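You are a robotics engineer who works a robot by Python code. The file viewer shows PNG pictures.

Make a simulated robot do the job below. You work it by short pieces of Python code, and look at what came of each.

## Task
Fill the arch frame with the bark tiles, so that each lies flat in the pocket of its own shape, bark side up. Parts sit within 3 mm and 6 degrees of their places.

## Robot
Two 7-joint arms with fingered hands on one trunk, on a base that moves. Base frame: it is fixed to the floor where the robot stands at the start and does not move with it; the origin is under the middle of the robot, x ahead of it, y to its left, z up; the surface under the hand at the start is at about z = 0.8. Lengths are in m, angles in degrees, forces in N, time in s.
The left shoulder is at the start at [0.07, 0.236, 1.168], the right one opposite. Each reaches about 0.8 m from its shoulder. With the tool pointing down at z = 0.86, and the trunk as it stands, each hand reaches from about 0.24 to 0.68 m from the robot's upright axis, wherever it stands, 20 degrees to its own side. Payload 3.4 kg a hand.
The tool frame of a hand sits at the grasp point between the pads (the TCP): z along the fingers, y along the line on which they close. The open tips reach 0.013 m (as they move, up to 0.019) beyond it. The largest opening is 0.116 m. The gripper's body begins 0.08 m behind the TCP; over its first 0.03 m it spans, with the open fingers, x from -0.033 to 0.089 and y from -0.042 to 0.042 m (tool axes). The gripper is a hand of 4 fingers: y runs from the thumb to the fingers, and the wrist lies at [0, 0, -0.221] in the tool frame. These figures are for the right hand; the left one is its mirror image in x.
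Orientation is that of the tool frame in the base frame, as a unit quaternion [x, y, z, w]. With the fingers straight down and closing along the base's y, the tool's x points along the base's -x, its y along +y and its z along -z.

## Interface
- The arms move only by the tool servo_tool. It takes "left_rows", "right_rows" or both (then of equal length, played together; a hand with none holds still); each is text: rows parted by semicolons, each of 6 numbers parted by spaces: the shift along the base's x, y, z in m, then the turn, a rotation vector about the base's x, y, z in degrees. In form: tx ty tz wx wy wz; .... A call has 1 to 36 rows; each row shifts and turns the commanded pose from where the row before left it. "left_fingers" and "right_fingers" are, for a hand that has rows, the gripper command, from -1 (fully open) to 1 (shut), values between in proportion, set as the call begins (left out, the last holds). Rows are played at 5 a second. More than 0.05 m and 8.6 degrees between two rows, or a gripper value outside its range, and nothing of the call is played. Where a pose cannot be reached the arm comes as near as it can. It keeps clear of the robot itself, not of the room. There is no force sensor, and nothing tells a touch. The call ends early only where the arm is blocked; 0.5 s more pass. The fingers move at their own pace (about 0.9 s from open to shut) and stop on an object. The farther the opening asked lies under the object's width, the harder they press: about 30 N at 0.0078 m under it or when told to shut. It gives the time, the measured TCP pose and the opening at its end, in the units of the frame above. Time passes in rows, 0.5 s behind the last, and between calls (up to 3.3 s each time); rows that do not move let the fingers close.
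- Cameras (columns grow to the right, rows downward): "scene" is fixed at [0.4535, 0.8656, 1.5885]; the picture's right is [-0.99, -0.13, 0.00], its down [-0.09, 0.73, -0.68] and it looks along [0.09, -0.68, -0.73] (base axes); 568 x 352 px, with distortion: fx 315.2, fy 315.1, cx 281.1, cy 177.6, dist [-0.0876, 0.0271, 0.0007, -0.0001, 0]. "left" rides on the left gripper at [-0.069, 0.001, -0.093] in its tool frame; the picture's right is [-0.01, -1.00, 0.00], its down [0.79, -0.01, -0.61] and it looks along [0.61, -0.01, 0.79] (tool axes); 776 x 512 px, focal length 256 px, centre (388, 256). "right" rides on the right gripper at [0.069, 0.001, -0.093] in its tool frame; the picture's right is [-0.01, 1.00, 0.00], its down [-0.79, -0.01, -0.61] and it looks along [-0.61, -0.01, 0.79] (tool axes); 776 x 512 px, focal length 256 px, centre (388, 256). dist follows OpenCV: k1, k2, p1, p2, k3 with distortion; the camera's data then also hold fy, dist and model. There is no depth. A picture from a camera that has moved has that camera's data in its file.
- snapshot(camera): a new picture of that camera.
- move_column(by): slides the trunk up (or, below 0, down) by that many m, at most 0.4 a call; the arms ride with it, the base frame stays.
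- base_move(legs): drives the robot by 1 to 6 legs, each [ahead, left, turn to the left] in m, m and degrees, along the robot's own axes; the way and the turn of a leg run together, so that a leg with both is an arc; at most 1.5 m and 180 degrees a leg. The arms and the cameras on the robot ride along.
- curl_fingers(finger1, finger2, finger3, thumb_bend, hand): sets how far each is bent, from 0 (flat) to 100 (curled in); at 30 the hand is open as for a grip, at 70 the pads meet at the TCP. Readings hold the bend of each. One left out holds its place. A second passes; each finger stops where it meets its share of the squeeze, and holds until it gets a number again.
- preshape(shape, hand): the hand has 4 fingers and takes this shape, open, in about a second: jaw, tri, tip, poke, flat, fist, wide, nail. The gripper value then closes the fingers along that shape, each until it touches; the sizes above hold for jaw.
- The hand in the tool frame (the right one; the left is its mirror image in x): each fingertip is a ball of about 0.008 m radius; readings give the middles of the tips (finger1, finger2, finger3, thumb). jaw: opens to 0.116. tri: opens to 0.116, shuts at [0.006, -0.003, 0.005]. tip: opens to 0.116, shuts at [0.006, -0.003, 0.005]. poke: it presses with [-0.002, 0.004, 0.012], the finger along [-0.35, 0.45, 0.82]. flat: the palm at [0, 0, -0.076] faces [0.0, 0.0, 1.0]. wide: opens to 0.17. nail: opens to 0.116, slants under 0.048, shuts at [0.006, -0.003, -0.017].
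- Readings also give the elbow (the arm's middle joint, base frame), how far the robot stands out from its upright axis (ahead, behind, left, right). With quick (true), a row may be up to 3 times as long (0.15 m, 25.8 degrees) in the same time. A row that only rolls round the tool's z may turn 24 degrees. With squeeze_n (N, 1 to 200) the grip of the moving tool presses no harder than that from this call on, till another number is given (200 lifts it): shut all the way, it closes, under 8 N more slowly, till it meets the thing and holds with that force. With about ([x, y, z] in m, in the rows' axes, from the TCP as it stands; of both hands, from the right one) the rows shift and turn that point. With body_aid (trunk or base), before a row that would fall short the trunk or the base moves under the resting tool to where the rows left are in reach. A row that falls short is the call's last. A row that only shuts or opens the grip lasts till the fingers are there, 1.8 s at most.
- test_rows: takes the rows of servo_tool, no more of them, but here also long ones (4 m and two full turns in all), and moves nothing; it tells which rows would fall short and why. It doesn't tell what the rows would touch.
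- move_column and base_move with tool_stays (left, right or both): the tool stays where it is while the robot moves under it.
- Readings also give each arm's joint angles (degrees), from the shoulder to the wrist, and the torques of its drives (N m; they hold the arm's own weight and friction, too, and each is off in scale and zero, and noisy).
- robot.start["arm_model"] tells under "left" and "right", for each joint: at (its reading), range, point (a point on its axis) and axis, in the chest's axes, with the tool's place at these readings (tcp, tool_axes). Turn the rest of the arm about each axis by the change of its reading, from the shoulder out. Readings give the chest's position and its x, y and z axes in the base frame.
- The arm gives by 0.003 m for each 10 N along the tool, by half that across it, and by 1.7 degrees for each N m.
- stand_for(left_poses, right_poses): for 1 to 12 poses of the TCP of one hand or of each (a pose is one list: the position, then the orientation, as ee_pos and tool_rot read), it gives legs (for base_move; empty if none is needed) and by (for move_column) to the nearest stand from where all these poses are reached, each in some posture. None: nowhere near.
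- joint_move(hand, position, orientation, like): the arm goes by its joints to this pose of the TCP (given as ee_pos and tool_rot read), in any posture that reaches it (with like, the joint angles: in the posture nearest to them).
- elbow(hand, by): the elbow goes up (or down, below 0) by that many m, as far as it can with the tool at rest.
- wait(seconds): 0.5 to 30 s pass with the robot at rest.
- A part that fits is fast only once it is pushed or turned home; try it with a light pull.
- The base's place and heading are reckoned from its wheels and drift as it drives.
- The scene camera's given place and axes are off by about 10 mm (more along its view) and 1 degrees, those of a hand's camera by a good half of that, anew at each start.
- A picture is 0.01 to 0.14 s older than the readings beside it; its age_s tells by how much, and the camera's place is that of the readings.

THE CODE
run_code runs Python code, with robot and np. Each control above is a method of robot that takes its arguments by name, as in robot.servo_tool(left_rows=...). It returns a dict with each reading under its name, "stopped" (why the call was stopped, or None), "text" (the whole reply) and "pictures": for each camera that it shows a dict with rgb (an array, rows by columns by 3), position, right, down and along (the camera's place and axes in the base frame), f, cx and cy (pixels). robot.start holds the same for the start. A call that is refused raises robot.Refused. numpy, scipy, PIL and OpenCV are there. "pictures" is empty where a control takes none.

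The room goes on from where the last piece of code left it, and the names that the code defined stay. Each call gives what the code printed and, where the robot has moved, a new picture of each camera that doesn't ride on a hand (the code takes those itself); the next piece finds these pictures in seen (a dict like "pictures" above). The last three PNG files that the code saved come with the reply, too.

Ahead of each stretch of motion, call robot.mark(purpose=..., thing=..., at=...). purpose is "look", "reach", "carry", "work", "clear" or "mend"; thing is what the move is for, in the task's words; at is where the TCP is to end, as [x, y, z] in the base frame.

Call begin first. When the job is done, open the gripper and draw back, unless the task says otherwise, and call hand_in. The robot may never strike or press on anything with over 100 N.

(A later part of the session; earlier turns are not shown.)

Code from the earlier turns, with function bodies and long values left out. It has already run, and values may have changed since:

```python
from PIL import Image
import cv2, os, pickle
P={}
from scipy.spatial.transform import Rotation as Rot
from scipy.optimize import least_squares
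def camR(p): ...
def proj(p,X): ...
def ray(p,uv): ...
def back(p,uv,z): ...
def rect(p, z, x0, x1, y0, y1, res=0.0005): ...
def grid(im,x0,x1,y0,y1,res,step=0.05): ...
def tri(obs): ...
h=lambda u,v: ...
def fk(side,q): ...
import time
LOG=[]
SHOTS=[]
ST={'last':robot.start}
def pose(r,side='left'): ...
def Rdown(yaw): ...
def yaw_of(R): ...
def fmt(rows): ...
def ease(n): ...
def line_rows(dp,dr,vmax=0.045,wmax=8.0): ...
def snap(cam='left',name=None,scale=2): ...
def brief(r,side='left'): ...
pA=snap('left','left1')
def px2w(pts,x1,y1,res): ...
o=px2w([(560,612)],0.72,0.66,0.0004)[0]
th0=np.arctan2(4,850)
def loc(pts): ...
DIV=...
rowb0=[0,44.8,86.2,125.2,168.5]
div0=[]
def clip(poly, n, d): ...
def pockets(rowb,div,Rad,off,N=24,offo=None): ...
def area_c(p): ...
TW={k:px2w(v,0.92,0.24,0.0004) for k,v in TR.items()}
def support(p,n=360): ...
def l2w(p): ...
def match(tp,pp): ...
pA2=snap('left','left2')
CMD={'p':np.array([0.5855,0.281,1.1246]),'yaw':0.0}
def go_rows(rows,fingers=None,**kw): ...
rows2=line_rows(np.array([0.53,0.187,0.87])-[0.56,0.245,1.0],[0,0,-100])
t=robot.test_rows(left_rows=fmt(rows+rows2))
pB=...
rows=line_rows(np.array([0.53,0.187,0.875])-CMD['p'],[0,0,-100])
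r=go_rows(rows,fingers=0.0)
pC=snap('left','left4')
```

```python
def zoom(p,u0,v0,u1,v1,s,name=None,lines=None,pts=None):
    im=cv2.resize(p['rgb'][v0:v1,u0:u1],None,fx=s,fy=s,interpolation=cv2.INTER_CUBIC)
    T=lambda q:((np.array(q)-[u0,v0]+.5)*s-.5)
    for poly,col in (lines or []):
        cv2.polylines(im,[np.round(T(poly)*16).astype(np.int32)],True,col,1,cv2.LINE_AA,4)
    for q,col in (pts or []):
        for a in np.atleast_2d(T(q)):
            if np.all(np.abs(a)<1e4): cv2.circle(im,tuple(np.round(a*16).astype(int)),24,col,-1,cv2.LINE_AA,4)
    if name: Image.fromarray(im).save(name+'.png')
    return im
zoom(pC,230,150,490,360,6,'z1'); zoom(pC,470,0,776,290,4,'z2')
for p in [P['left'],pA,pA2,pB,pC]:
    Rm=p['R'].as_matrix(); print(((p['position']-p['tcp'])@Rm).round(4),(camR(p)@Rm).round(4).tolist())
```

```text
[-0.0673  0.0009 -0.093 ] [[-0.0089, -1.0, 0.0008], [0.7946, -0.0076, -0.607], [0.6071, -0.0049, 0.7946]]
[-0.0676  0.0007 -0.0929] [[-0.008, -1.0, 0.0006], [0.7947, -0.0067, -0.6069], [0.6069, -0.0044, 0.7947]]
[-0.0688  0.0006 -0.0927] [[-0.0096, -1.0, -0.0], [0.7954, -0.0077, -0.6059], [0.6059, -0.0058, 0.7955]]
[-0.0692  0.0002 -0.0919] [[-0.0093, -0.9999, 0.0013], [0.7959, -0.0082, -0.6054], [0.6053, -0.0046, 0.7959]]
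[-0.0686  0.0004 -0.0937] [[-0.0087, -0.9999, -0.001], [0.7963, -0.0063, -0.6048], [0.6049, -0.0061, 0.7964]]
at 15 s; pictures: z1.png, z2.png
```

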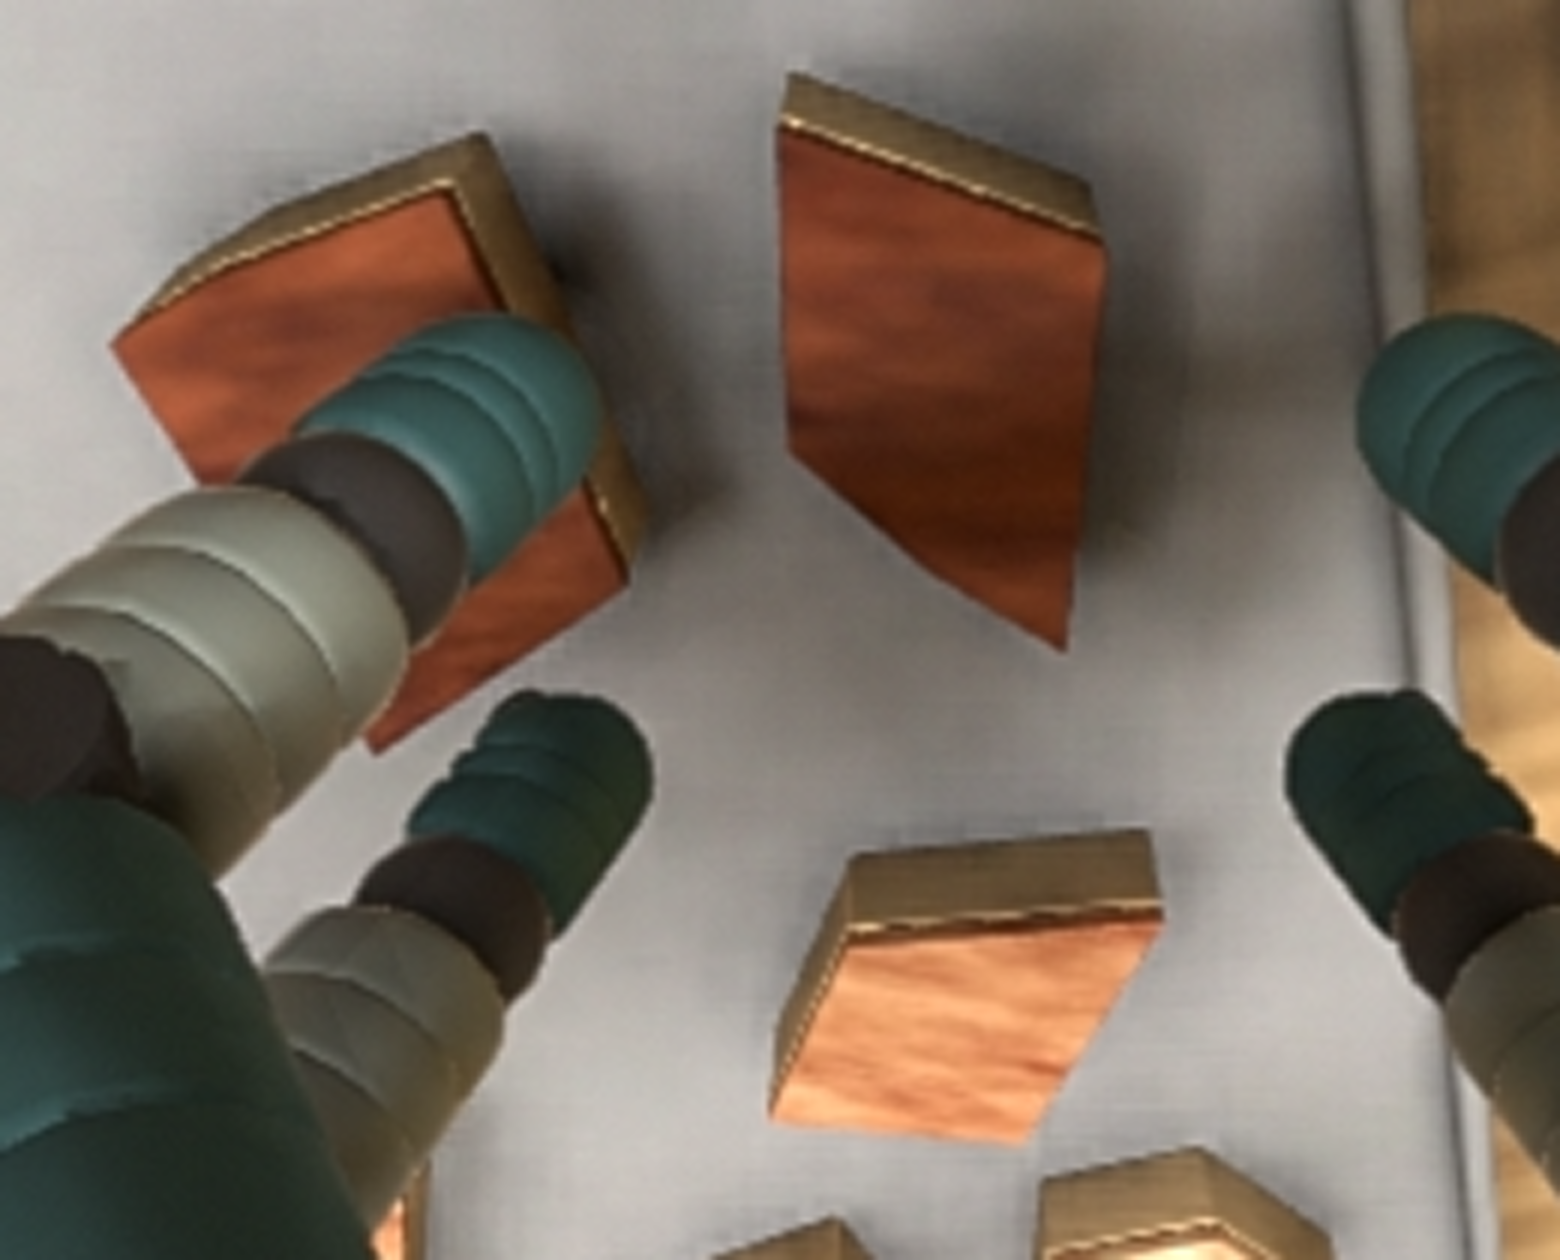

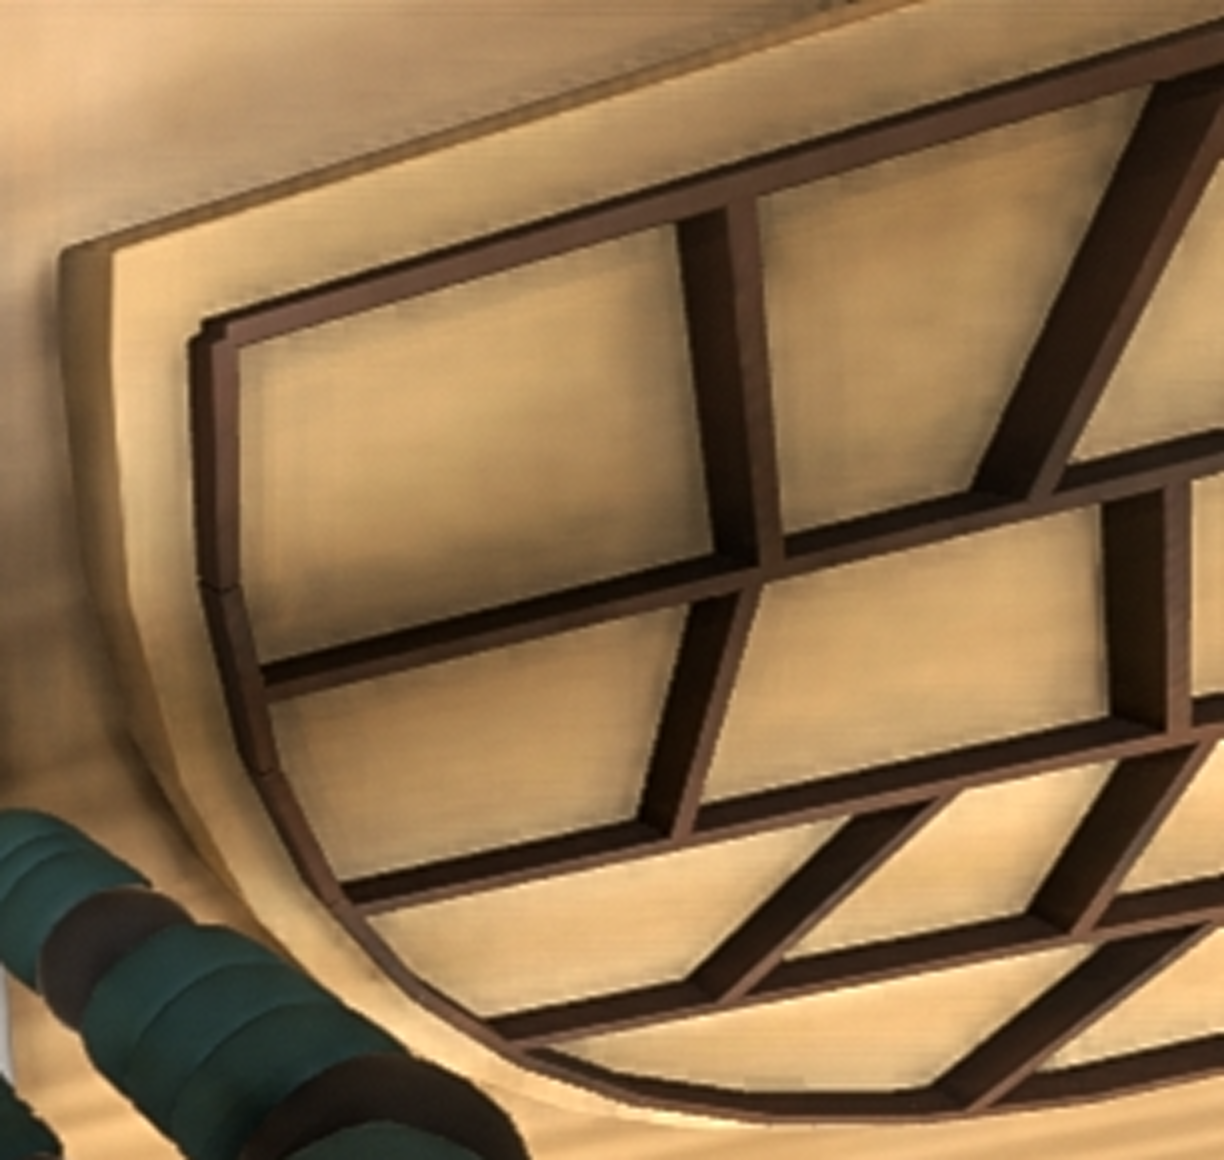

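```python
from scipy.ndimage import map_coordinates, gaussian_filter1d
NOMp=np.array([-0.0687,0.0006,-0.093]); NOMR=Rot.from_matrix(np.array([[-0.0091,-1.0,0.0002],[0.7956,-0.0073,-0.6057],[0.6057,-0.0053,0.7957]]).T)  # cam->tool
def toolpose(p):
    Rc=Rot.from_matrix(camR(p).T); R1=Rc*NOMR.inv(); p1=p['position']-R1.apply(NOMp)
    R=Rot.from_quat([R1.as_quat(),p['R'].as_quat()]).mean()
    return (p1+p['tcp'])/2,R
def campose(p,he,d=np.zeros(6)):
    if 'T' not in p: p['T']=toolpose(p)
    t,R=p['T']; R=Rot.from_rotvec(np.radians(d[3:]))*R; t=t+d[:3]/1000
    Rc=(R*Rot.from_rotvec(np.radians(he[3:6]))*NOMR).as_matrix()
    return dict(position=t+R.apply(NOMp+he[:3]/1000),right=Rc[:,0],down=Rc[:,1],along=Rc[:,2],f=255.6+he[6],cx=387.5+he[7],cy=255.5+he[8],rgb=p['rgb'],tcp=t,R=R)
NA=18
NAMES=[f'{i+1}{"abcdefg"[j]}' for i,row in enumerate(div0) for j in range(len(row)+1)]
def halfplanes(g):
    rowb=[0,g[0],g[1],g[2]]; Rad=g[3]; D=g[4:36].reshape(16,2)
    ang=(np.arange(NA)+0.5)*np.pi/NA
    arch=np.stack([np.cos(ang),np.sin(ang),np.full(NA,Rad*np.cos(np.pi/NA/2))+g[36]*np.sin(ang)],-1)
    H={};k0=0
    for i,row in enumerate(div0):
        for j in range(len(row)+1):
            hp=np.zeros((4,3)); hp[:]=[0,1,1000]
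            hp[0]=[0,-1,-rowb[i]]
            if i<3: hp[1]=[0,1,rowb[i+1]]
            for m,(k,sg) in enumerate(((j-1,-1),(j,1))):
                if 0<=k<len(row):
                    a0,s=D[k0+k]; n=np.array([1,-s])/np.hypot(1,s)*sg; hp[2+m]=[n[0],n[1],n[0]*a0+n[1]*rowb[i]]
            H[f'{i+1}{"abcdefg"[j]}']=np.vstack([hp,arch])
        k0+=len(row)
    return H
def hpoly(hp,off):
    q=np.array([[-300,-10],[300,-10],[300,300],[-300,300]],float)
    for n in hp: q=clip(q,n[:2],n[2]-off)
    mid=(q+np.roll(q,-1,0))/2
    lab=np.argmax(mid@hp[:,:2].T-hp[:,2],1)
    return q,lab
def R2(th): c,s=np.cos(np.radians(th)),np.sin(np.radians(th)); return np.array([[c,-s],[s,c]])
LW=np.array([[0,1.],[-1,0]])
def tow(q,ps,c=0): return ((q-c)@(R2(ps[2])@LW).T+ps[:2])/1000   # ps: x,y mm, theta deg
def tol(X,ps,c=0): return (X[...,:2]*1000-ps[:2])@(R2(ps[2])@LW)+c
def z3(xy,z): return np.c_[xy,np.broadcast_to(z/1000,len(xy))]
def edge_samples(cam,q,lab,ps,c,ztop,zbot,inward,spacing=3.0,margin=2.5):
    # returns uv, outward image normal, label, is_top, px per mm
    out=[]; cl=tol(cam['position'],ps,c)
    for i in range(len(q)):
        a,b=q[i],q[(i+1)%len(q)]; Ln=np.linalg.norm(b-a)
        if Ln<3: continue
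        t=(b-a)/Ln; n=np.array([t[1],-t[0]]); outside=(cl-a)@n>0
        top=outside if inward else not outside
        z=ztop if top else zbot
        e=proj(cam,z3(tow(np.array([a,b]),ps,c),z)); Lp=np.linalg.norm(e[1]-e[0])
        if np.abs(e).max()>3000 or Lp<2*margin+1: continue
        m=max(1,int((Lp-2*margin)/spacing)); f=(margin+(np.arange(m)+.5)*(Lp-2*margin)/m)/Lp
        pts=a+f[:,None]*(b-a); uv=proj(cam,z3(tow(pts,ps,c),z)); un=proj(cam,z3(tow(pts+n*0.1,ps,c),z))-uv
        tt=(e[1]-e[0])/Lp; nn=np.array([tt[1],-tt[0]]); sc=un@nn*10
        if sc[0]<0: nn=-nn; sc=-sc
        out.append(np.c_[uv,np.tile(nn,(m,1)),np.full(m,lab[i]),np.full(m,top),sc])
    if not out: return np.zeros((0,7))
    o=np.vstack(out); return o[(o[:,0]>4)&(o[:,0]<771)&(o[:,1]>4)&(o[:,1]<507)]
def profiles(rgb,o,W):
    s=np.arange(-W-3,W+3.01,0.25); uv=o[:,None,:2]+s[None,:,None]*o[:,None,2:4]
    tt=np.c_[-o[:,3],o[:,2]][:,None,:]; pr=0
    im=rgb.astype(np.float32)
    for k in (-1,0,1):
        w=(uv+k*tt).astype(np.float32); pr=pr+cv2.remap(im,w[...,0],w[...,1],cv2.INTER_CUBIC,borderMode=cv2.BORDER_REPLICATE)/3
    return s,pr
def pick_peak(s,G,ok,W,thr):
    G=np.maximum(G,0); pk=np.zeros_like(ok); pk[:,1:-1]=(G[:,1:-1]>=G[:,2:])&(G[:,1:-1]>G[:,:-2])
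    sc=np.where(ok&pk&(np.abs(s)<=W)&(G>thr),G*np.exp(-0.5*(s/(W*0.9))**2),0)
    k=sc.argmax(1); good=sc.max(1)>0; k=np.clip(k,1,len(s)-2); i=np.arange(len(k))
    a,b,c=G[i,k-1],G[i,k],G[i,k+1]; d=0.5*(a-c)/np.minimum(a-2*b+c,-1e-6)
    return s[k]+0.25*np.clip(d,-1,1),good
def meas_frame(rgb,o,W):
    s,pr=profiles(rgb,o,W); Y=pr@[.3,.59,.11]; G=-gaussian_filter1d(Y,2,axis=1,order=1)*4
    ci=np.roll(pr,7,1); co=np.roll(pr,-4,1)
    ok=(ci[...,0]>90)&(ci[...,1]>0.66*ci[...,0])&(ci[...,1]<0.93*ci[...,0])&(ci[...,2]<0.82*ci[...,1])&(co[...,0]>co[...,1]*1.1)&(co.sum(-1)<0.68*ci.sum(-1))
    return pick_peak(s,G,ok,W,18)
def meas_tile(rgb,o,W):
    s,pr=profiles(rgb,o,W); dG=gaussian_filter1d(pr,2,axis=1,order=1)*4
    ci=np.roll(pr,8,1); co=np.roll(pr,-10,1)
    dv=co-ci; dv/=np.linalg.norm(dv,axis=-1,keepdims=True)+1e-6; G=(dG*dv).sum(-1)
    sat=lambda c:(c[...,0]-c[...,2])/(c.max(-1)+5)
    ok=(sat(ci)>0.2)&(sat(co)<0.2)&(sat(co)>-0.12)&(co[...,1]<co[...,0]*1.06+2)&(sat(ci)-sat(co)>0.12)
    return pick_peak(s,G,ok,W,10)
g0=np.r_[rowb0[1:4],169.5,np.array(sum(div0,[])).ravel(),0]
M=dict(he=np.zeros(9),g=g0,fp=np.array([o[0]*1000,o[1]*1000,np.degrees(th0)]),fz=np.array([828.,5.,1.25,0.]),tz=np.array([820.,17.,2.5,2.3,0.]))
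P['left']['base']=robot.start['robot x, y, heading']
ims=[]
for p in (pB,pC):
    cam=campose(p,M['he']); H=halfplanes(M['g'])
    ln=[(proj(cam,z3(tow(hpoly(H[n],1.25)[0],M['fp']),828.)),(0,255,0)) for n in NAMES]
    ln+=[(proj(cam,z3(TW[k],820.)),(0,0,255)) for k in TW]
    zoom(p,0,0,776,440,2,'o%d'%p['id'],ln)
```

```text
at 15 s; pictures: o3.png, o4.png
```

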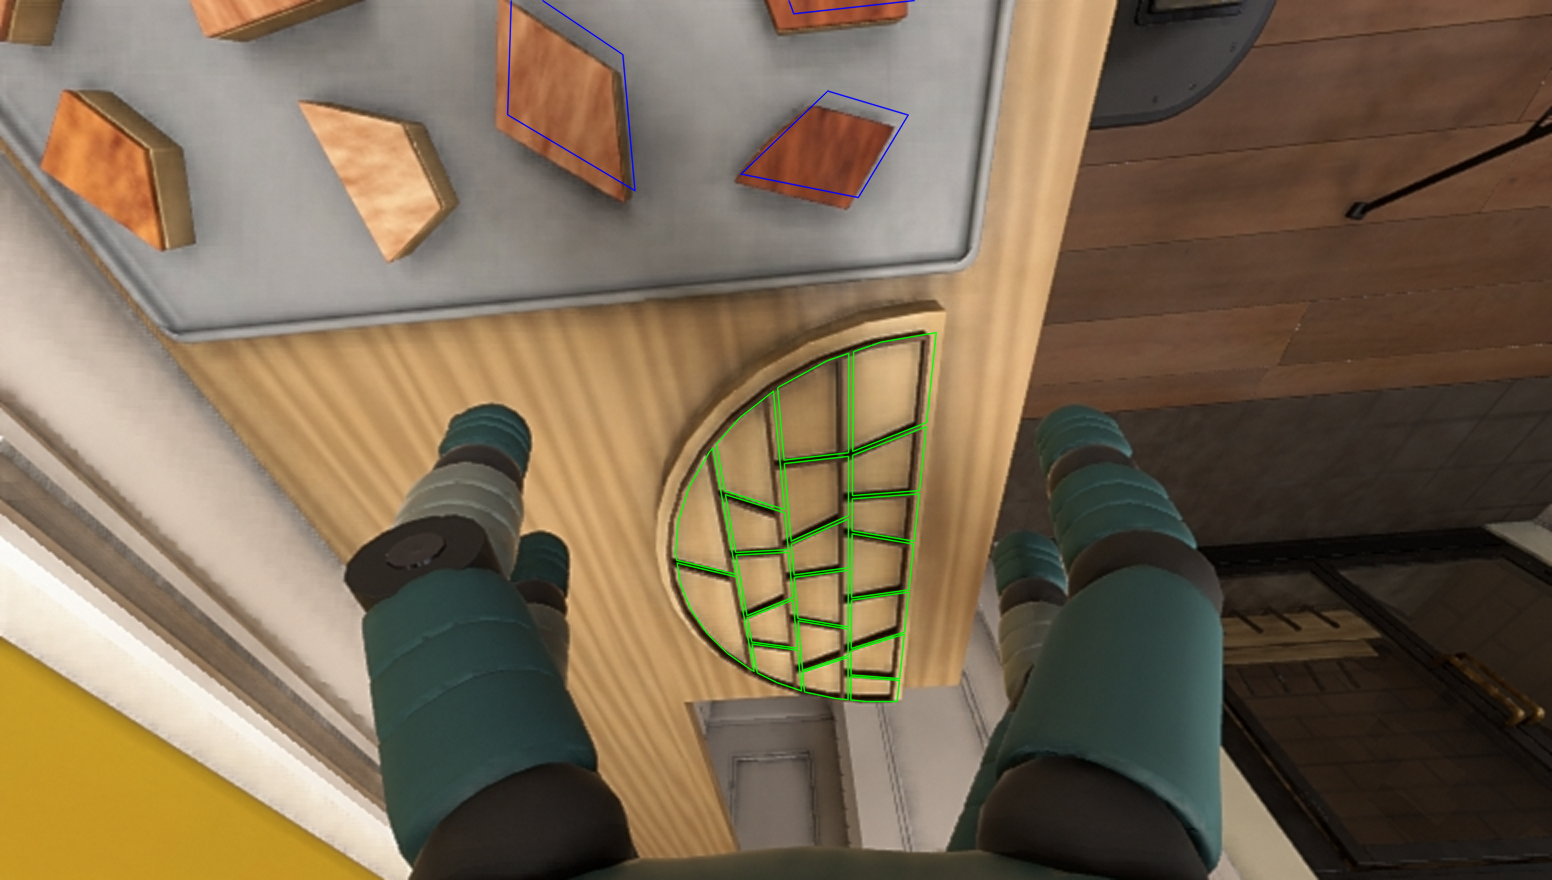

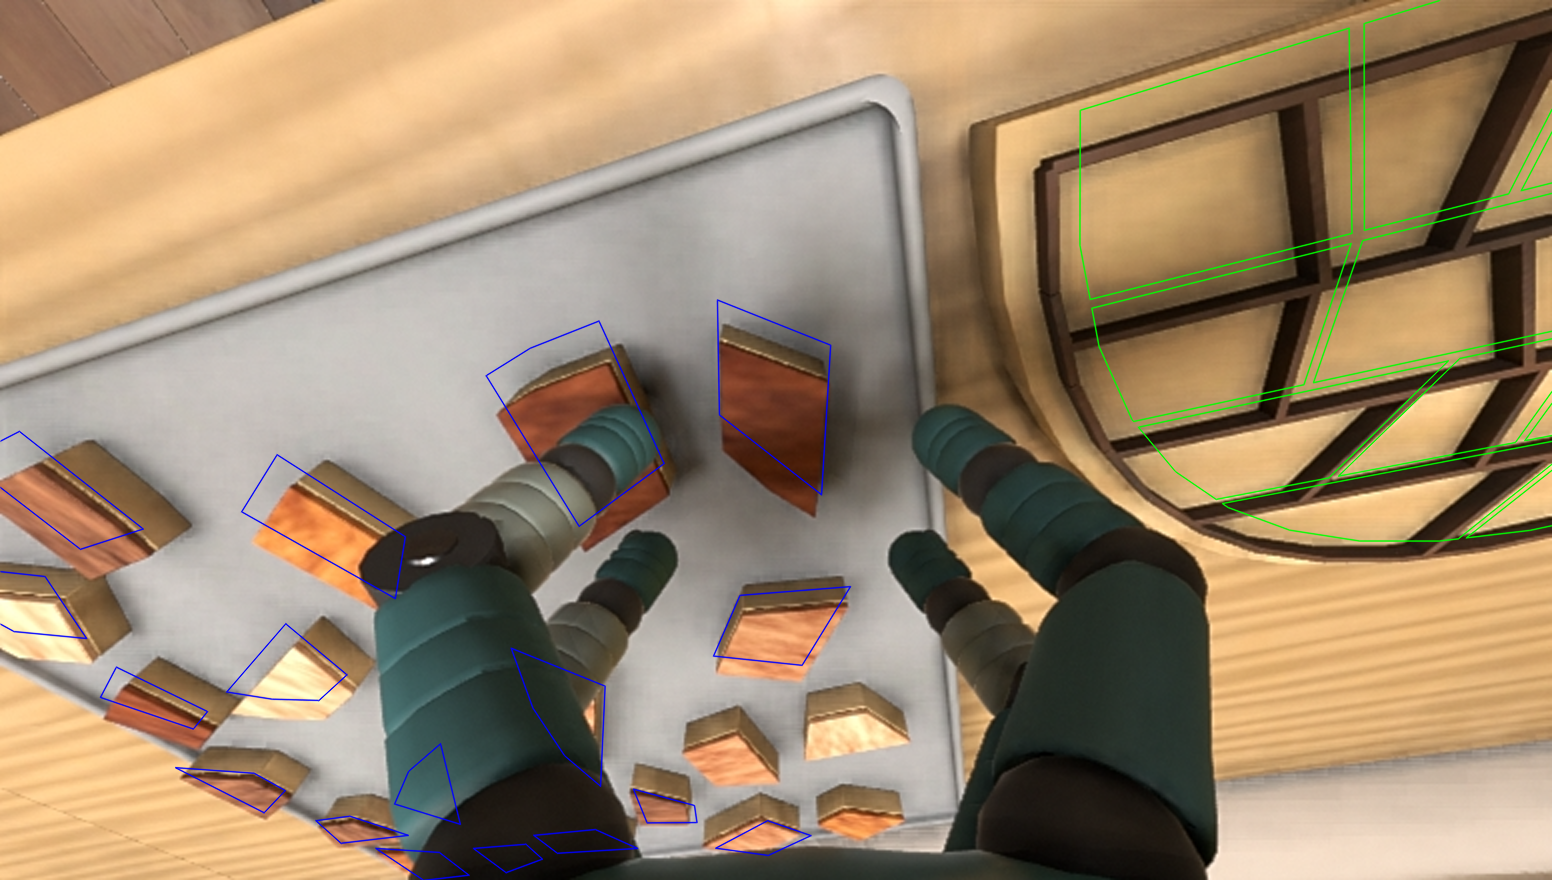

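```python
a=zoom(pB,210,190,300,310,8); b=zoom(pB,485,190,575,310,8)
Image.fromarray(np.hstack([a,b])).save('z1.png'); print(pB['tips'],pC['tips'])
```

```text
[[-0.0194  0.066   0.0048]
 [ 0.0183  0.0657  0.005 ]
 [ 0.0184 -0.066   0.0047]
 [-0.0197 -0.0659  0.0053]] [[-0.0192  0.0363  0.0049]
 [ 0.0192  0.0366  0.0046]
 [ 0.0192 -0.0363  0.0051]
 [-0.0192 -0.0368  0.0046]]
at 15 s; pictures: z1.png
```

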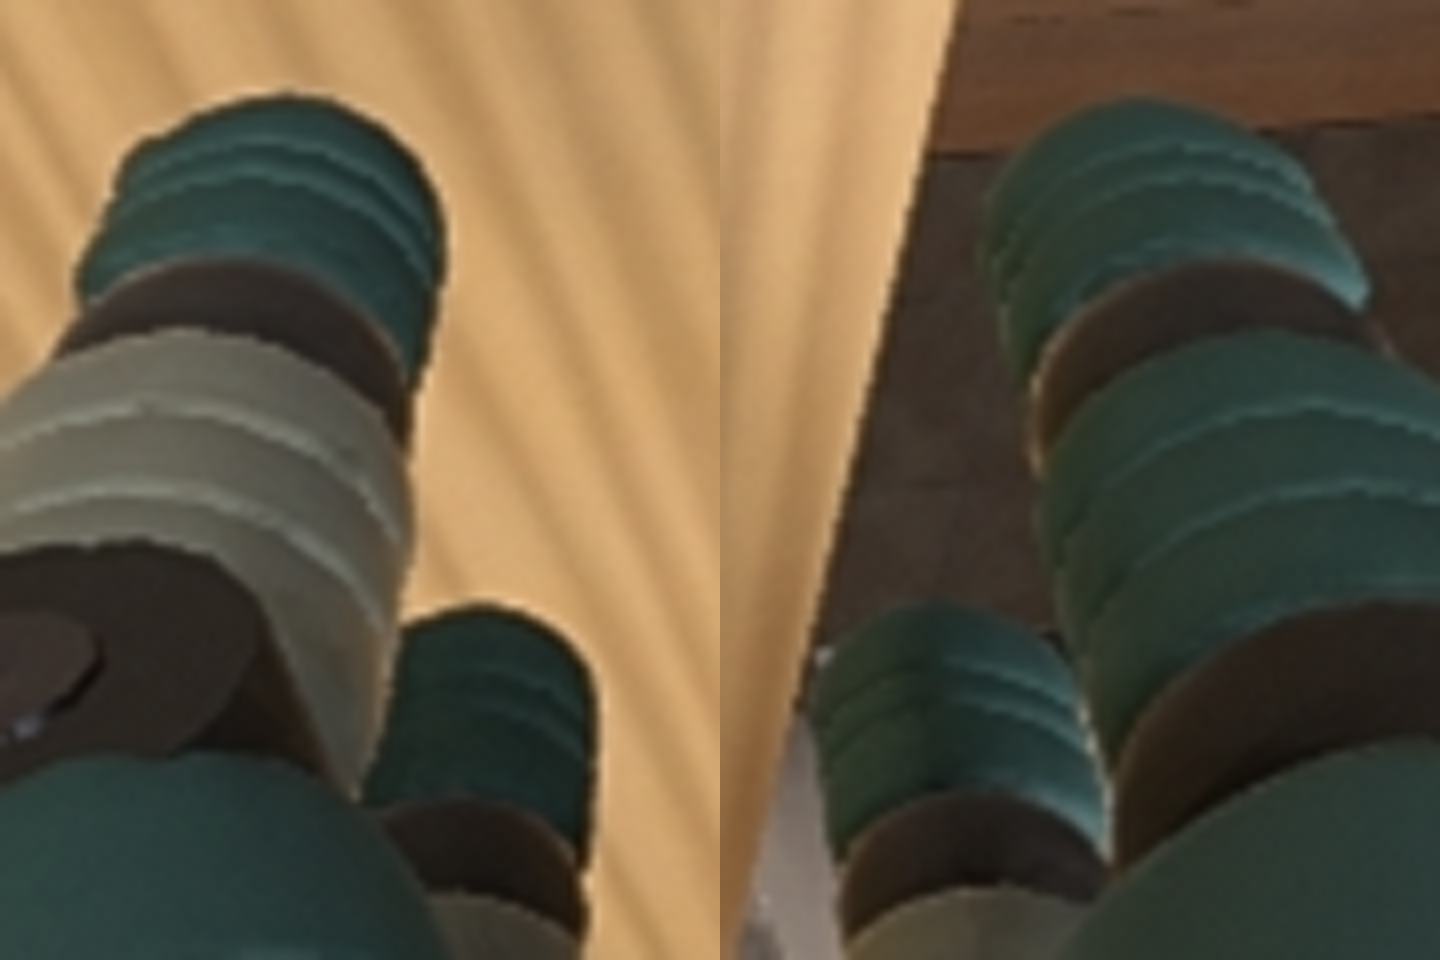

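```python
cv=lambda x,o0,s:(x+.5)/s-.5+o0
FT=[((-.019,.066),cv(447,210,8),cv(93,190,8)),((.019,.066),cv(599,210,8),cv(604,190,8)),((-.019,-.066),cv(260,485,8),cv(96,190,8)),((.019,-.066),cv(90,485,8),cv(602,190,8)),
((-.019,.0366),cv(602,230,6),cv(312,150,6)),((.019,.0366),cv(654,230,6),cv(690,150,6)),((-.019,-.0366),cv(1358,230,6),cv(312,150,6)),((.019,-.0366),cv(1286,230,6),cv(690,150,6))]
def finger_res(he,ru,rv):
    Rc=(Rot.from_rotvec(np.radians(he[3:6]))*NOMR).as_matrix(); f=255.6+he[6]; out=[]
    for (x,y),u,v in FT:
        X=(np.array([x,y,0.005])-NOMp-he[:3]/1000)@Rc*1000
        a=(u-387.5-he[7])/f; b=(v-255.5-he[8])/f
        out+= [np.sign(y)*(a*X[2]-X[0])/np.hypot(1,a)-ru,(X[1]-b*X[2])/np.hypot(1,b)-rv]
    return np.array(out)
PTS=[{2:(790,395),3:(927,335),4:(1051,168)},{2:(699,338),3:(840,457),4:(1325,286)},{2:(697,282),3:(776,465),4:(1282,417)},{2:(560,145),3:(671,563),4:(1427,553)},
{2:(897,270),3:(736,182),4:(815,517)},{2:(905,367),3:(894,127),4:(720,342)},{2:(871,341),3:(848,209),4:(828,380)},{2:(907,190),3:(625,202),4:(847,607)},{2:(366,394),3:(892,699)},{2:(1288,319),4:(66,601)}]
X0=np.array([back(SHOTS[2],h(*q[2]),0.825) for q in PTS])
def f(x):
    he=np.r_[x[:6],0,0,0]; X=x[8:].reshape(-1,3); cams={k:campose(SHOTS[k],he) for k in (2,3,4)}
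    r=[proj(cams[k],X[i])-h(*uv) for i,q in enumerate(PTS) for k,uv in q.items()]
    return np.r_[np.concatenate(r),finger_res(he,x[6],x[7])/0.3,x[:3]/5,x[3:6]/0.6,(x[6:8]-8)/0.4]
s=least_squares(f,np.r_[np.zeros(6),8,8,X0.ravel()],x_scale='jac',loss='soft_l1')
print(s.x[:8].round(2)); XP=s.x[8:].reshape(-1,3); print(XP.round(4)); print(f(s.x).round(1))
M['he'][:6]=s.x[:6]
```

```text
[-9.24  3.95 -4.46  0.88  0.75 -0.01  7.47  7.98]
[[ 0.4797  0.2642  0.8304]
 [ 0.5254  0.3366  0.8321]
 [ 0.5647  0.3369  0.834 ]
 [ 0.6447  0.4122  0.8341]
 [ 0.5717  0.1895  0.8258]
 [ 0.501   0.1752  0.8251]
 [ 0.5208  0.2037  0.8247]
 [ 0.622   0.1926  0.8277]
 [ 0.4764  0.6136  0.8281]
 [ 0.5359 -0.1237  0.8222]]
[ 1.  -1.   0.  -0.6  0.4 -0.1  0.1  0.1  0.1  1.  -0.2 -0.  -1.5  1.1
  0.2  0.6 -0.5  0.2 -0.3  0.2  0.5  0.4 -0.3  0.2  1.   1.1 -0.8 -0.4
  1.1 -0.4 -1.3 -0.5  0.7 -0.8  0.4  0.2 -0.4  0.2  0.  -1.1  0.5  0.1
 -0.1  0.4 -0.4 -0.6  0.7 -0.1 -0.   0.2 -0.2 -0.1  0.5  2.   0.3 -0.
 -0.3 -0.4 -1.   0.5  0.4 -0.1 -0.2 -0.2  0.8 -0.8  0.4  1.1 -0.6 -0.4
 -0.4  0.5 -1.8  0.8 -0.9  1.5  1.3 -0.  -1.3 -0.1]
at 15 s; pictures: none, as the robot has not moved
```

```python
camA=campose(SHOTS[2],M['he']); 
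cr=back(camA,np.array([h(790,395),h(366,394)]),0.832); print(cr)
Rad=np.linalg.norm(cr[0]-cr[1])*500; mid=cr.mean(0)*1000
M['fp']=np.array([mid[0],mid[1],np.degrees(np.arctan2(cr[0,0]-cr[1,0],cr[1,1]-cr[0,1]))]); M['fz']=np.array([832.,5,1.25,0]); M['tz']=np.array([826.,17,2.5,2.3,0])
print(Rad,M['fp'])
# re-express the rough outlines with the calibrated camera
camA1=campose(SHOTS[1],M['he'],np.array([0,0,0,0,0,0.]))
def reA(xy,zold,znew): return back(camA1,proj(pA,z3(xy,zold)),znew/1000)[:,:2]
DD=[]
lines=[tol(reA(px2w([q],0.72,0.66,0.0004),828.,832.),M['fp'])[0] for q in [(560,612),(560,498.5),(560,395.5),(560,298.5)]]; print(lines)
rb=np.array([l[1] for l in lines]); M['fp'][0]+=rb[0]; rb-=rb[0]
for i,row in enumerate(DIV):
    for t,b in row:
        T,B=tol(reA(px2w([t,b],0.72,0.66,0.0004),828.,832.),M['fp']); sl=(T[0]-B[0])/(T[1]-B[1]); DD+=[B[0]+sl*(rb[i]-B[1]),sl]
M['g']=np.r_[rb[1:],Rad,DD,0]
ASG={'T1':'3a','T2':'1g','T3':'2f','T4':'1a','T5':'1b','T6':'3e','T7':'1e','T20':'1c'}
H=halfplanes(M['g']); CEN={n:area_c(hpoly(H[n],2.5)[0])[1] for n in NAMES}
TP={}
for k,n in ASG.items():
    w=reA(TW[k],820.,826.)*1000; e,th,_=match(w,hpoly(H[n],2.5)[0]); TP[k]=np.r_[area_c(w)[1],th]; print(k,n,round(e,2),TP[k].round(1))
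DP={k:np.zeros(6) for k in (1,2,3,4)}
def overlay(p,name,box=(0,0,776,440),sc=2,tiles=None,obs=None,frame=True):
    cam=campose(p,M['he'],DP.get(p['id'],np.zeros(6))); H=halfplanes(M['g']); ln=[]
    if frame: ln=[(proj(cam,z3(tow(hpoly(H[n],M['fz'][2])[0],M['fp']),M['fz'][0])),(0,255,0)) for n in NAMES]
    for k in (TP if tiles is None else tiles):
        n=ASG[k]; ln.append((proj(cam,z3(tow(hpoly(H[n],M['tz'][2])[0],TP[k],CEN[n]),M['tz'][0])),(0,0,255)))
    ln=[l for l in ln if np.abs(l[0]).max()<3000]
    pts=[(o['uv'],(255,0,255)) for o in (obs or []) if o['im']==p['id']]
    return zoom(p,*box,sc,name,ln,pts)
for k in (2,3,4): overlay(SHOTS[k],f'o{k}')
```

```text
[[0.4786464  0.26592143 0.832     ]
 [0.47865027 0.61012774 0.832     ]]
172.1031533514389 [ 4.78648335e+02  4.38024587e+02 -6.44234823e-04]
[array([4.79725605, 0.33018587]), array([ 4.936796  , 46.09330362]), array([ 5.06305768, 87.50171794]), array([  5.18164439, 126.39307242])]
T1 3a 1.25 [533.3 182.9 257. ]
T2 1g 0.82 [527.6 117.5 271. ]
T3 2f 0.57 [542.4   5.6 114. ]
T4 1a 1.62 [503.4 -80.1   9. ]
T5 1b 1.11 [ 538.3 -159.3  337. ]
T6 3e 0.71 [611.8 -82.9  26. ]
T7 1e 0.23 [ 613.4 -169.9   28. ]
T20 1c 0.92 [639.9 156.2  57. ]
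at 15 s; pictures: o2.png, o3.png, o4.png
```

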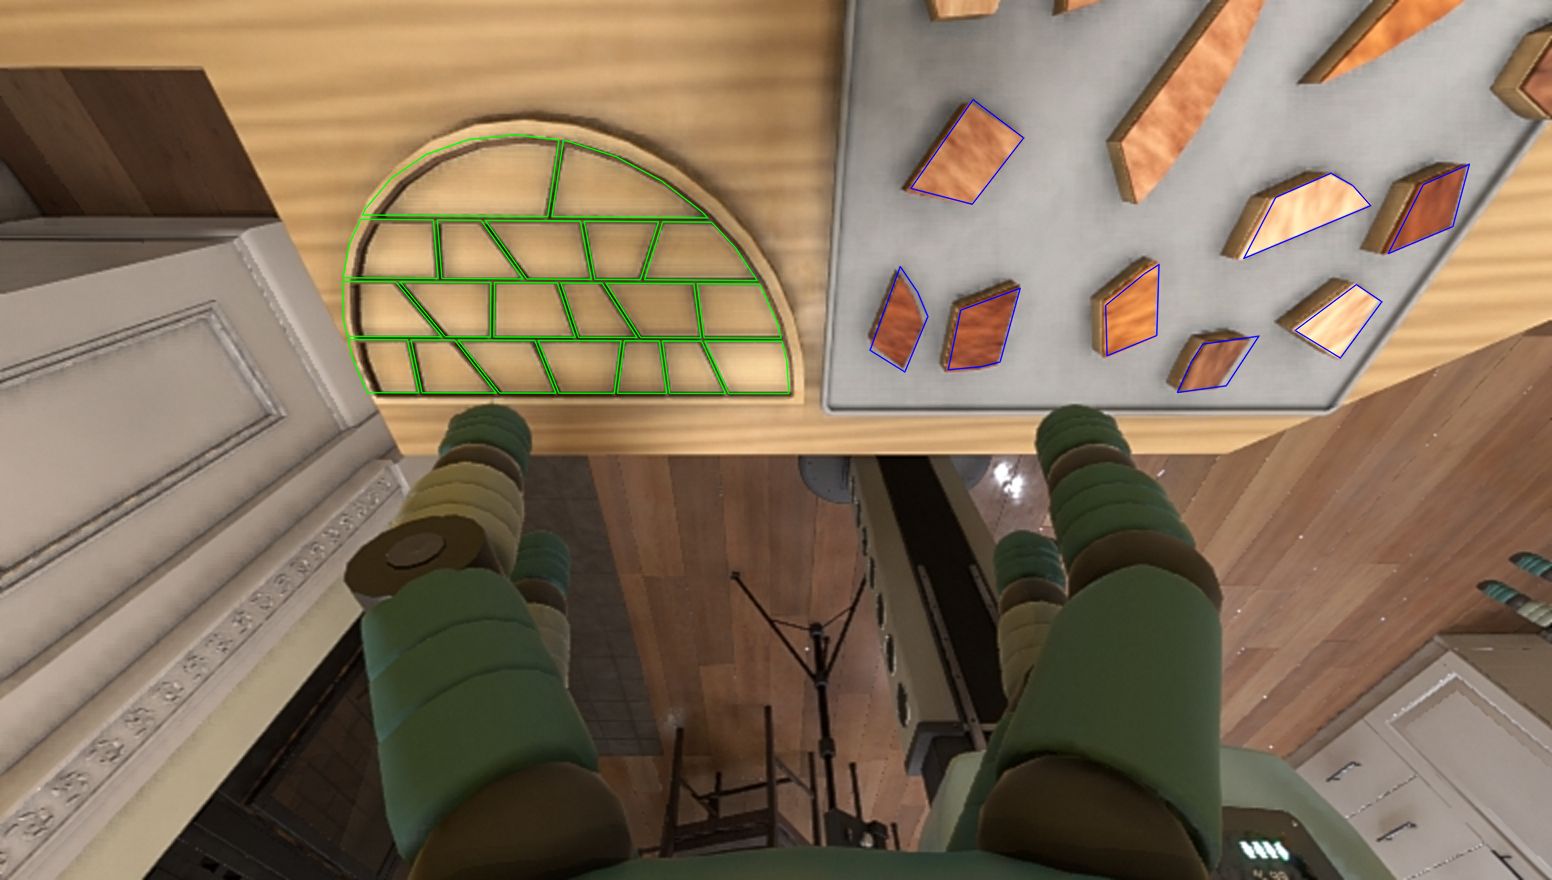

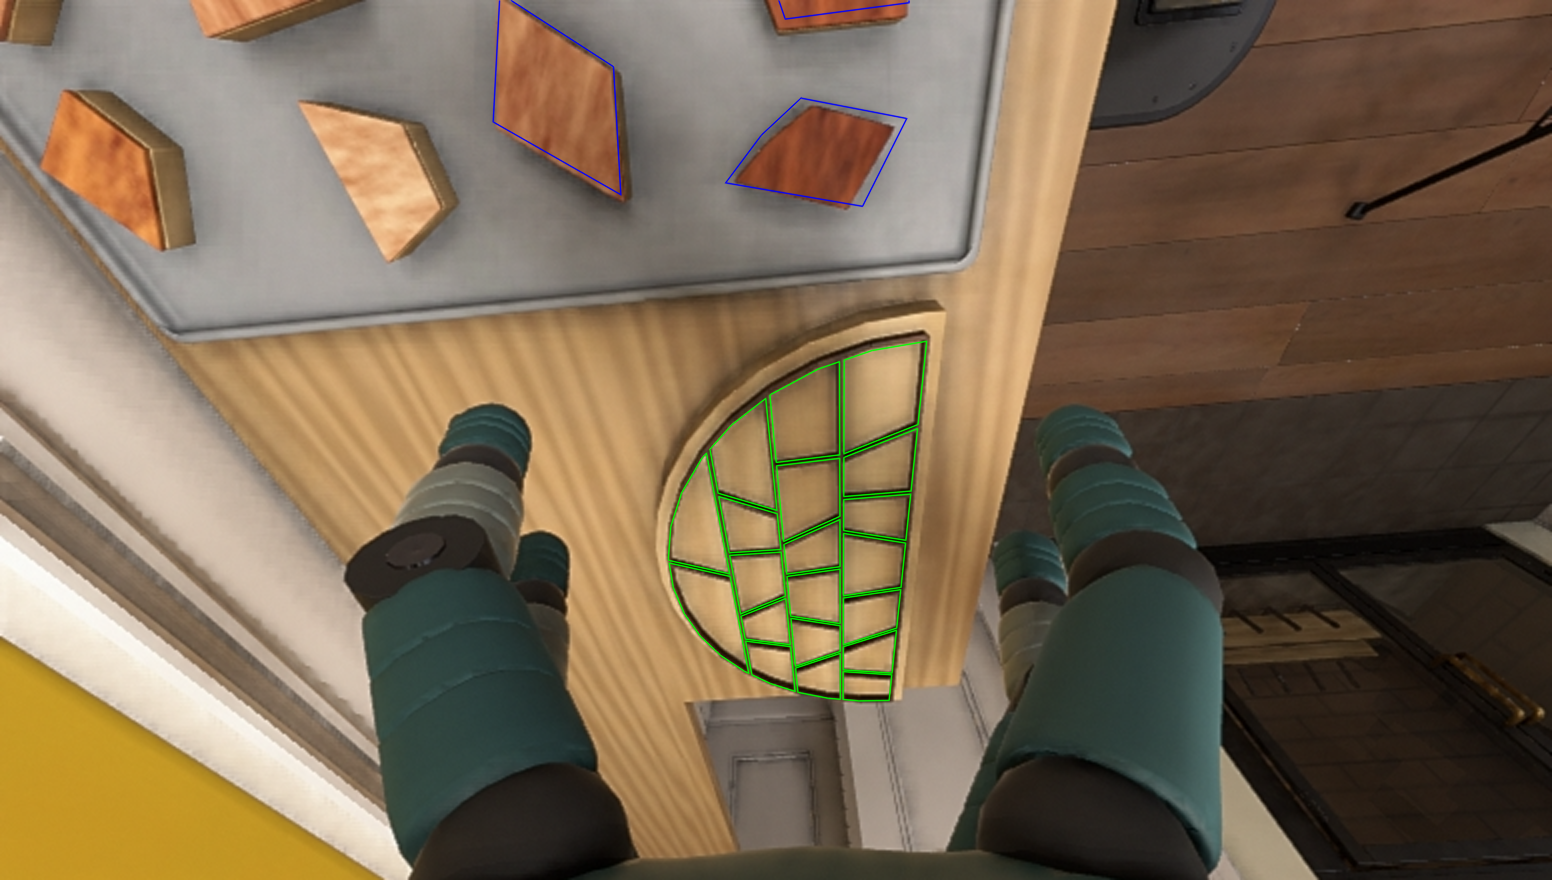

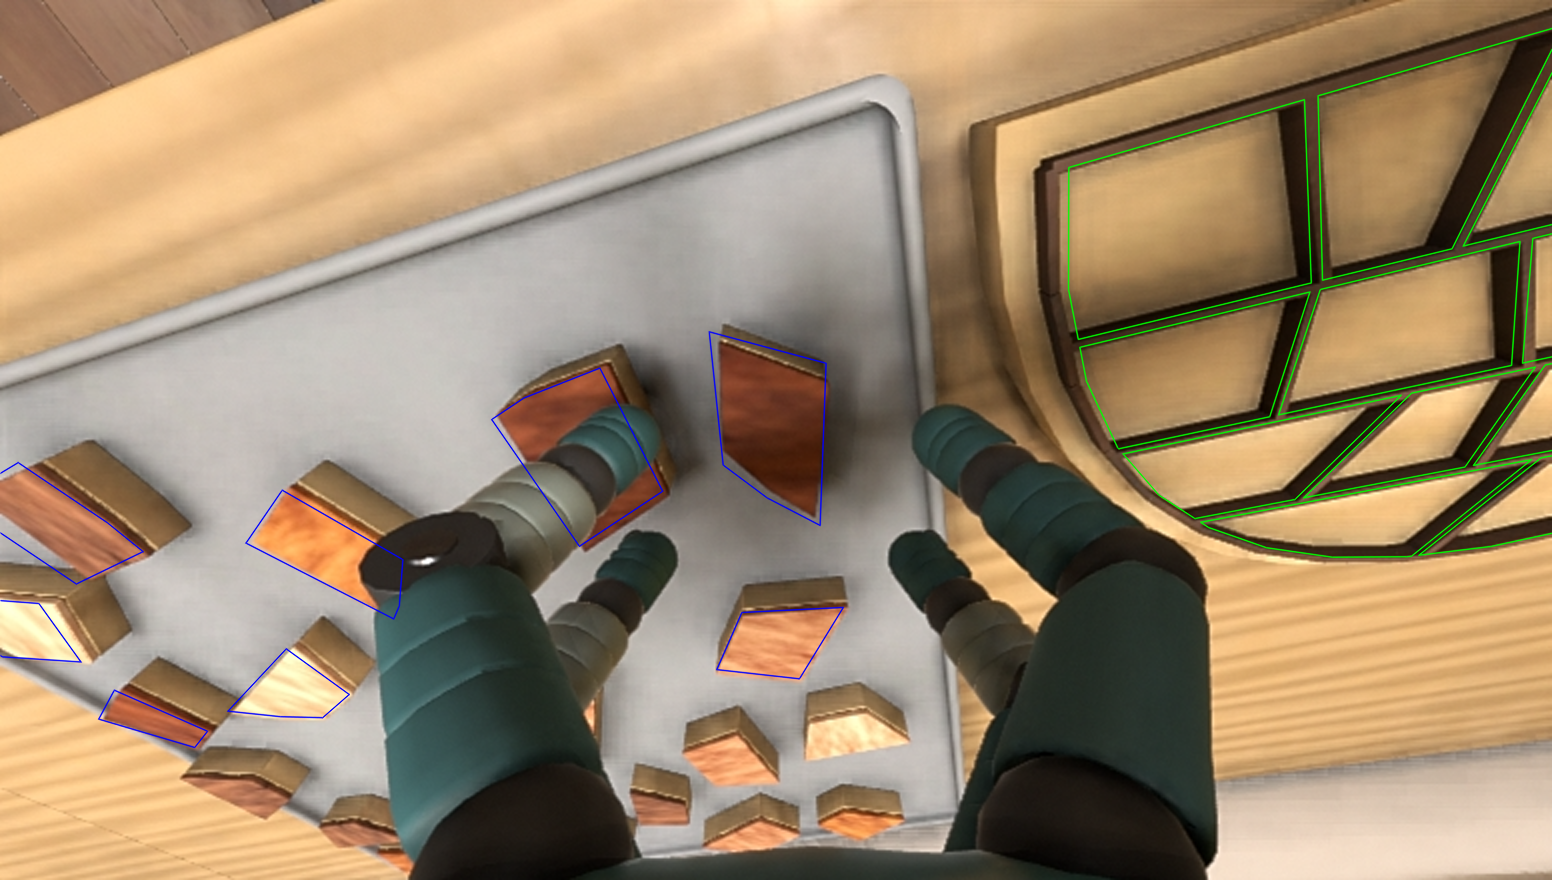

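```python
M['fp'][1]-=4.0; M['g'][4:36:2]-=4.0; M['g'][3]=170.3; M['fz'][2]=1.5
H=halfplanes(M['g']); CEN={n:area_c(hpoly(H[n],2.5)[0])[1] for n in NAMES}
def measure(p,W,frame=NAMES,tiles=(),Wt=None):
    cam=campose(p,M['he'],DP.setdefault(p['id'],np.zeros(6))); H=halfplanes(M['g']); obs=[]
    for n in frame:
        q,lab=hpoly(H[n],M['fz'][2]); o=edge_samples(cam,q,lab,M['fp'],0,M['fz'][0],M['fz'][0]-M['fz'][1],True)
        if len(o)==0: continue
        d,ok=meas_frame(p['rgb'],o,W)
        if ok.sum()<3: continue
        obs.append(dict(im=p['id'],kind='f',n=n,uv=(o[:,:2]+d[:,None]*o[:,2:4])[ok],lab=o[ok,4].astype(int),top=o[ok,5]>0,sc=o[ok,6]))
    for k in tiles:
        n=ASG[k]; q,lab=hpoly(H[n],M['tz'][2]); o=edge_samples(cam,q,lab,TP[k],CEN[n],M['tz'][0],M['tz'][0]-M['tz'][1],False,spacing=2.5)
        if len(o)==0: continue
        d,ok=meas_tile(p['rgb'],o,Wt or W)
        if ok.sum()<3: continue
        obs.append(dict(im=p['id'],kind='t',k=k,n=n,uv=(o[:,:2]+d[:,None]*o[:,2:4])[ok],lab=o[ok,4].astype(int),top=o[ok,5]>0,sc=o[ok,6]))
    return obs
def resid(ob,cam,H,M,TP):
    hp=H[ob['n']][ob['lab']]
    if ob['kind']=='f':
        z=np.where(ob['top'],M['fz'][0],M['fz'][0]-M['fz'][1]); q=tol(back(cam,ob['uv'],z/1000),M['fp']); off=M['fz'][2]; bias=M['fz'][3]
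    else:
        z=np.where(ob['top'],M['tz'][0],M['tz'][0]-M['tz'][1]); q=tol(back(cam,ob['uv'],z/1000),TP[ob['k']],CEN[ob['n']]); off=np.where(ob['top'],M['tz'][2],M['tz'][3]); bias=M['tz'][4]
    return ((q*hp[:,:2]).sum(1)-hp[:,2]+off)*ob['sc']-bias
SIG={1:np.array([2,2,1,.15,.15,.15])}
def ba(obs,free,ims=(),tiles=(),fs=1.0,verbose=True,nfev=15):
    keys=[('M',k) for k in free]+[('D',i) for i in ims]+[('T',k) for k in tiles]
    src={'M':M,'D':DP,'T':TP}; x0=np.concatenate([src[a][b] for a,b in keys]); idx=np.cumsum([0]+[len(src[a][b]) for a,b in keys])
    def unpack(x):
        d={'M':dict(M),'D':dict(DP),'T':dict(TP)}
        for (a,b),i,j in zip(keys,idx,idx[1:]): d[a][b]=x[i:j].copy()
        return d
    used=sorted({o['im'] for o in obs}); H0=halfplanes(M['g']); g00=M['g'].copy()
    def f(x,raw=False):
        d=unpack(x); m=d['M']; H=halfplanes(m['g']) if 'g' in free else H0
        cams={i:campose(SHOTS[i],m['he'],d['D'][i]) for i in used}
        rs=[resid(o,cams[o['im']],H,m,d['T']) for o in obs]
        if raw: return rs
        r=np.concatenate(rs); r=np.sign(r)*np.sqrt(np.log1p((r/fs)**2))*fs/0.6
        pr=[d['D'][i]/SIG.get(i,np.array([.4,.4,.4,.06,.06,.06])) for i in ims]
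        if 'he' in free: pr+=[finger_res(m['he'],7.7,8.0)/0.3,m['he']/[6,6,6,.7,.7,.7,.3,.6,.6]]
        if 'g' in free: pr+=[(m['g']-g00)/5]
        if 'fz' in free: pr+=[[m['fz'][3]/0.2]]
        if 'tz' in free: pr+=[[m['tz'][4]/0.2,(m['tz'][2]-m['tz'][3]-0.2)/0.3]]
        pr+=[(d['T'][k]-TP[k])/10 for k in tiles]
        return np.concatenate([r]+pr)
    def jac(x):
        r0=f(x); J=np.empty((len(r0),len(x)))
        for i in range(len(x)):
            y=x.copy(); y[i]+=1e-4; J[:,i]=(f(y)-r0)/1e-4
        return J
    s=least_squares(f,x0,jac,x_scale='jac',max_nfev=nfev,ftol=1e-5); d=unpack(s.x); rs=f(s.x,True)
    M.update(d['M']); DP.update(d['D']); TP.update(d['T'])
    for o,r in zip(obs,rs): o['r']=r
    if verbose:
        for i in used:
            for kd in 'ft':
                r=[o['r'] for o in obs if o['im']==i and o['kind']==kd]
                if r: r=np.concatenate(r); print(f'im{i}{kd} n={len(r)} mad={1.48*np.median(abs(r)):.2f} out={(abs(r)>1).mean():.2f}',end='; ')
        print()
    return s
np.set_printoptions(suppress=True,linewidth=200)
t0=time.time()
for W in (4,2.5,2):
    obs=sum([measure(SHOTS[i],W if i<4 else W*1.5,tiles=list(TP),Wt=W*1.7) for i in (2,3,4)],[])
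    ba(obs,['he','g','fp','fz','tz'],(2,3,4),list(TP),fs=W/4,nfev=8)
for k in M: print(k,M[k].round(2))
print({k:v.round(2) for k,v in DP.items()},time.time()-t0)
for k in TP:
    r=np.concatenate([o['r'] for o in obs if o.get('k')==k]); print(k,ASG[k],TP[k].round(1),len(r),np.sqrt(np.mean(np.minimum(r*r,1))).round(2))
for k in (2,3,4): overlay(SHOTS[k],f'o{k}',obs=obs)
```

```text
im2f n=675 mad=0.18 out=0.04; im2t n=316 mad=0.15 out=0.03; im3f n=524 mad=0.17 out=0.02; im3t n=188 mad=0.36 out=0.11; im4f n=803 mad=0.13 out=0.08; im4t n=375 mad=0.16 out=0.02; 
im2f n=665 mad=0.16 out=0.03; im2t n=318 mad=0.13 out=0.03; im3f n=524 mad=0.15 out=0.00; im3t n=190 mad=0.29 out=0.10; im4f n=779 mad=0.10 out=0.06; im4t n=393 mad=0.16 out=0.02; 
im2f n=666 mad=0.15 out=0.03; im2t n=320 mad=0.13 out=0.03; im3f n=522 mad=0.15 out=0.00; im3t n=190 mad=0.28 out=0.09; im4f n=765 mad=0.10 out=0.04; im4t n=401 mad=0.15 out=0.02; 
he [-7.7   3.41 -4.72  0.66  0.13  0.08 -0.06 -0.18 -0.02]
g [  46.1    88.17  126.27  170.23 -135.18    0.22  -70.98   -0.48  -23.1    -0.17   23.21    0.32   67.12   -0.    116.06   -0.41  -97.09   -0.48  -62.71    0.34    3.04   -0.12   51.12   -0.53
   99.13   -0.07  -86.05    0.34  -23.1    -0.53   23.88    0.01   56.94    0.56    0.72    0.5     0.01]
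fp [479.53 434.44   0.16]
fz [830.6    7.1    1.59   0.24]
tz [824.58  19.44   2.26   2.26  -0.09]
{1: array([0., 0., 0., 0., 0., 0.]), 2: array([-0.21, -0.48,  0.2 , -0.04,  0.02, -0.02]), 3: array([-0.03,  0.27,  0.11,  0.  , -0.  , -0.02]), 4: array([ 0.24,  0.22, -0.3 , -0.02,  0.04,  0.04])} 14.514060020446777
T1 3a [533.2 184.3 253.9] 163 0.23
T2 1g [528.3 119.3 269.7] 123 0.18
T3 2f [545.1   7.  112.9] 99 0.21
T4 1a [504.7 -78.5   6.3] 76 0.25
T5 1b [ 539.1 -159.   335.9] 71 0.34
T6 3e [612.8 -82.5  26.6] 98 0.18
T7 1e [ 615.  -169.1   27.1] 76 0.25
T20 1c [643.6 154.9  56.3] 205 0.35
at 15 s; pictures: o2.png, o3.png, o4.png
```

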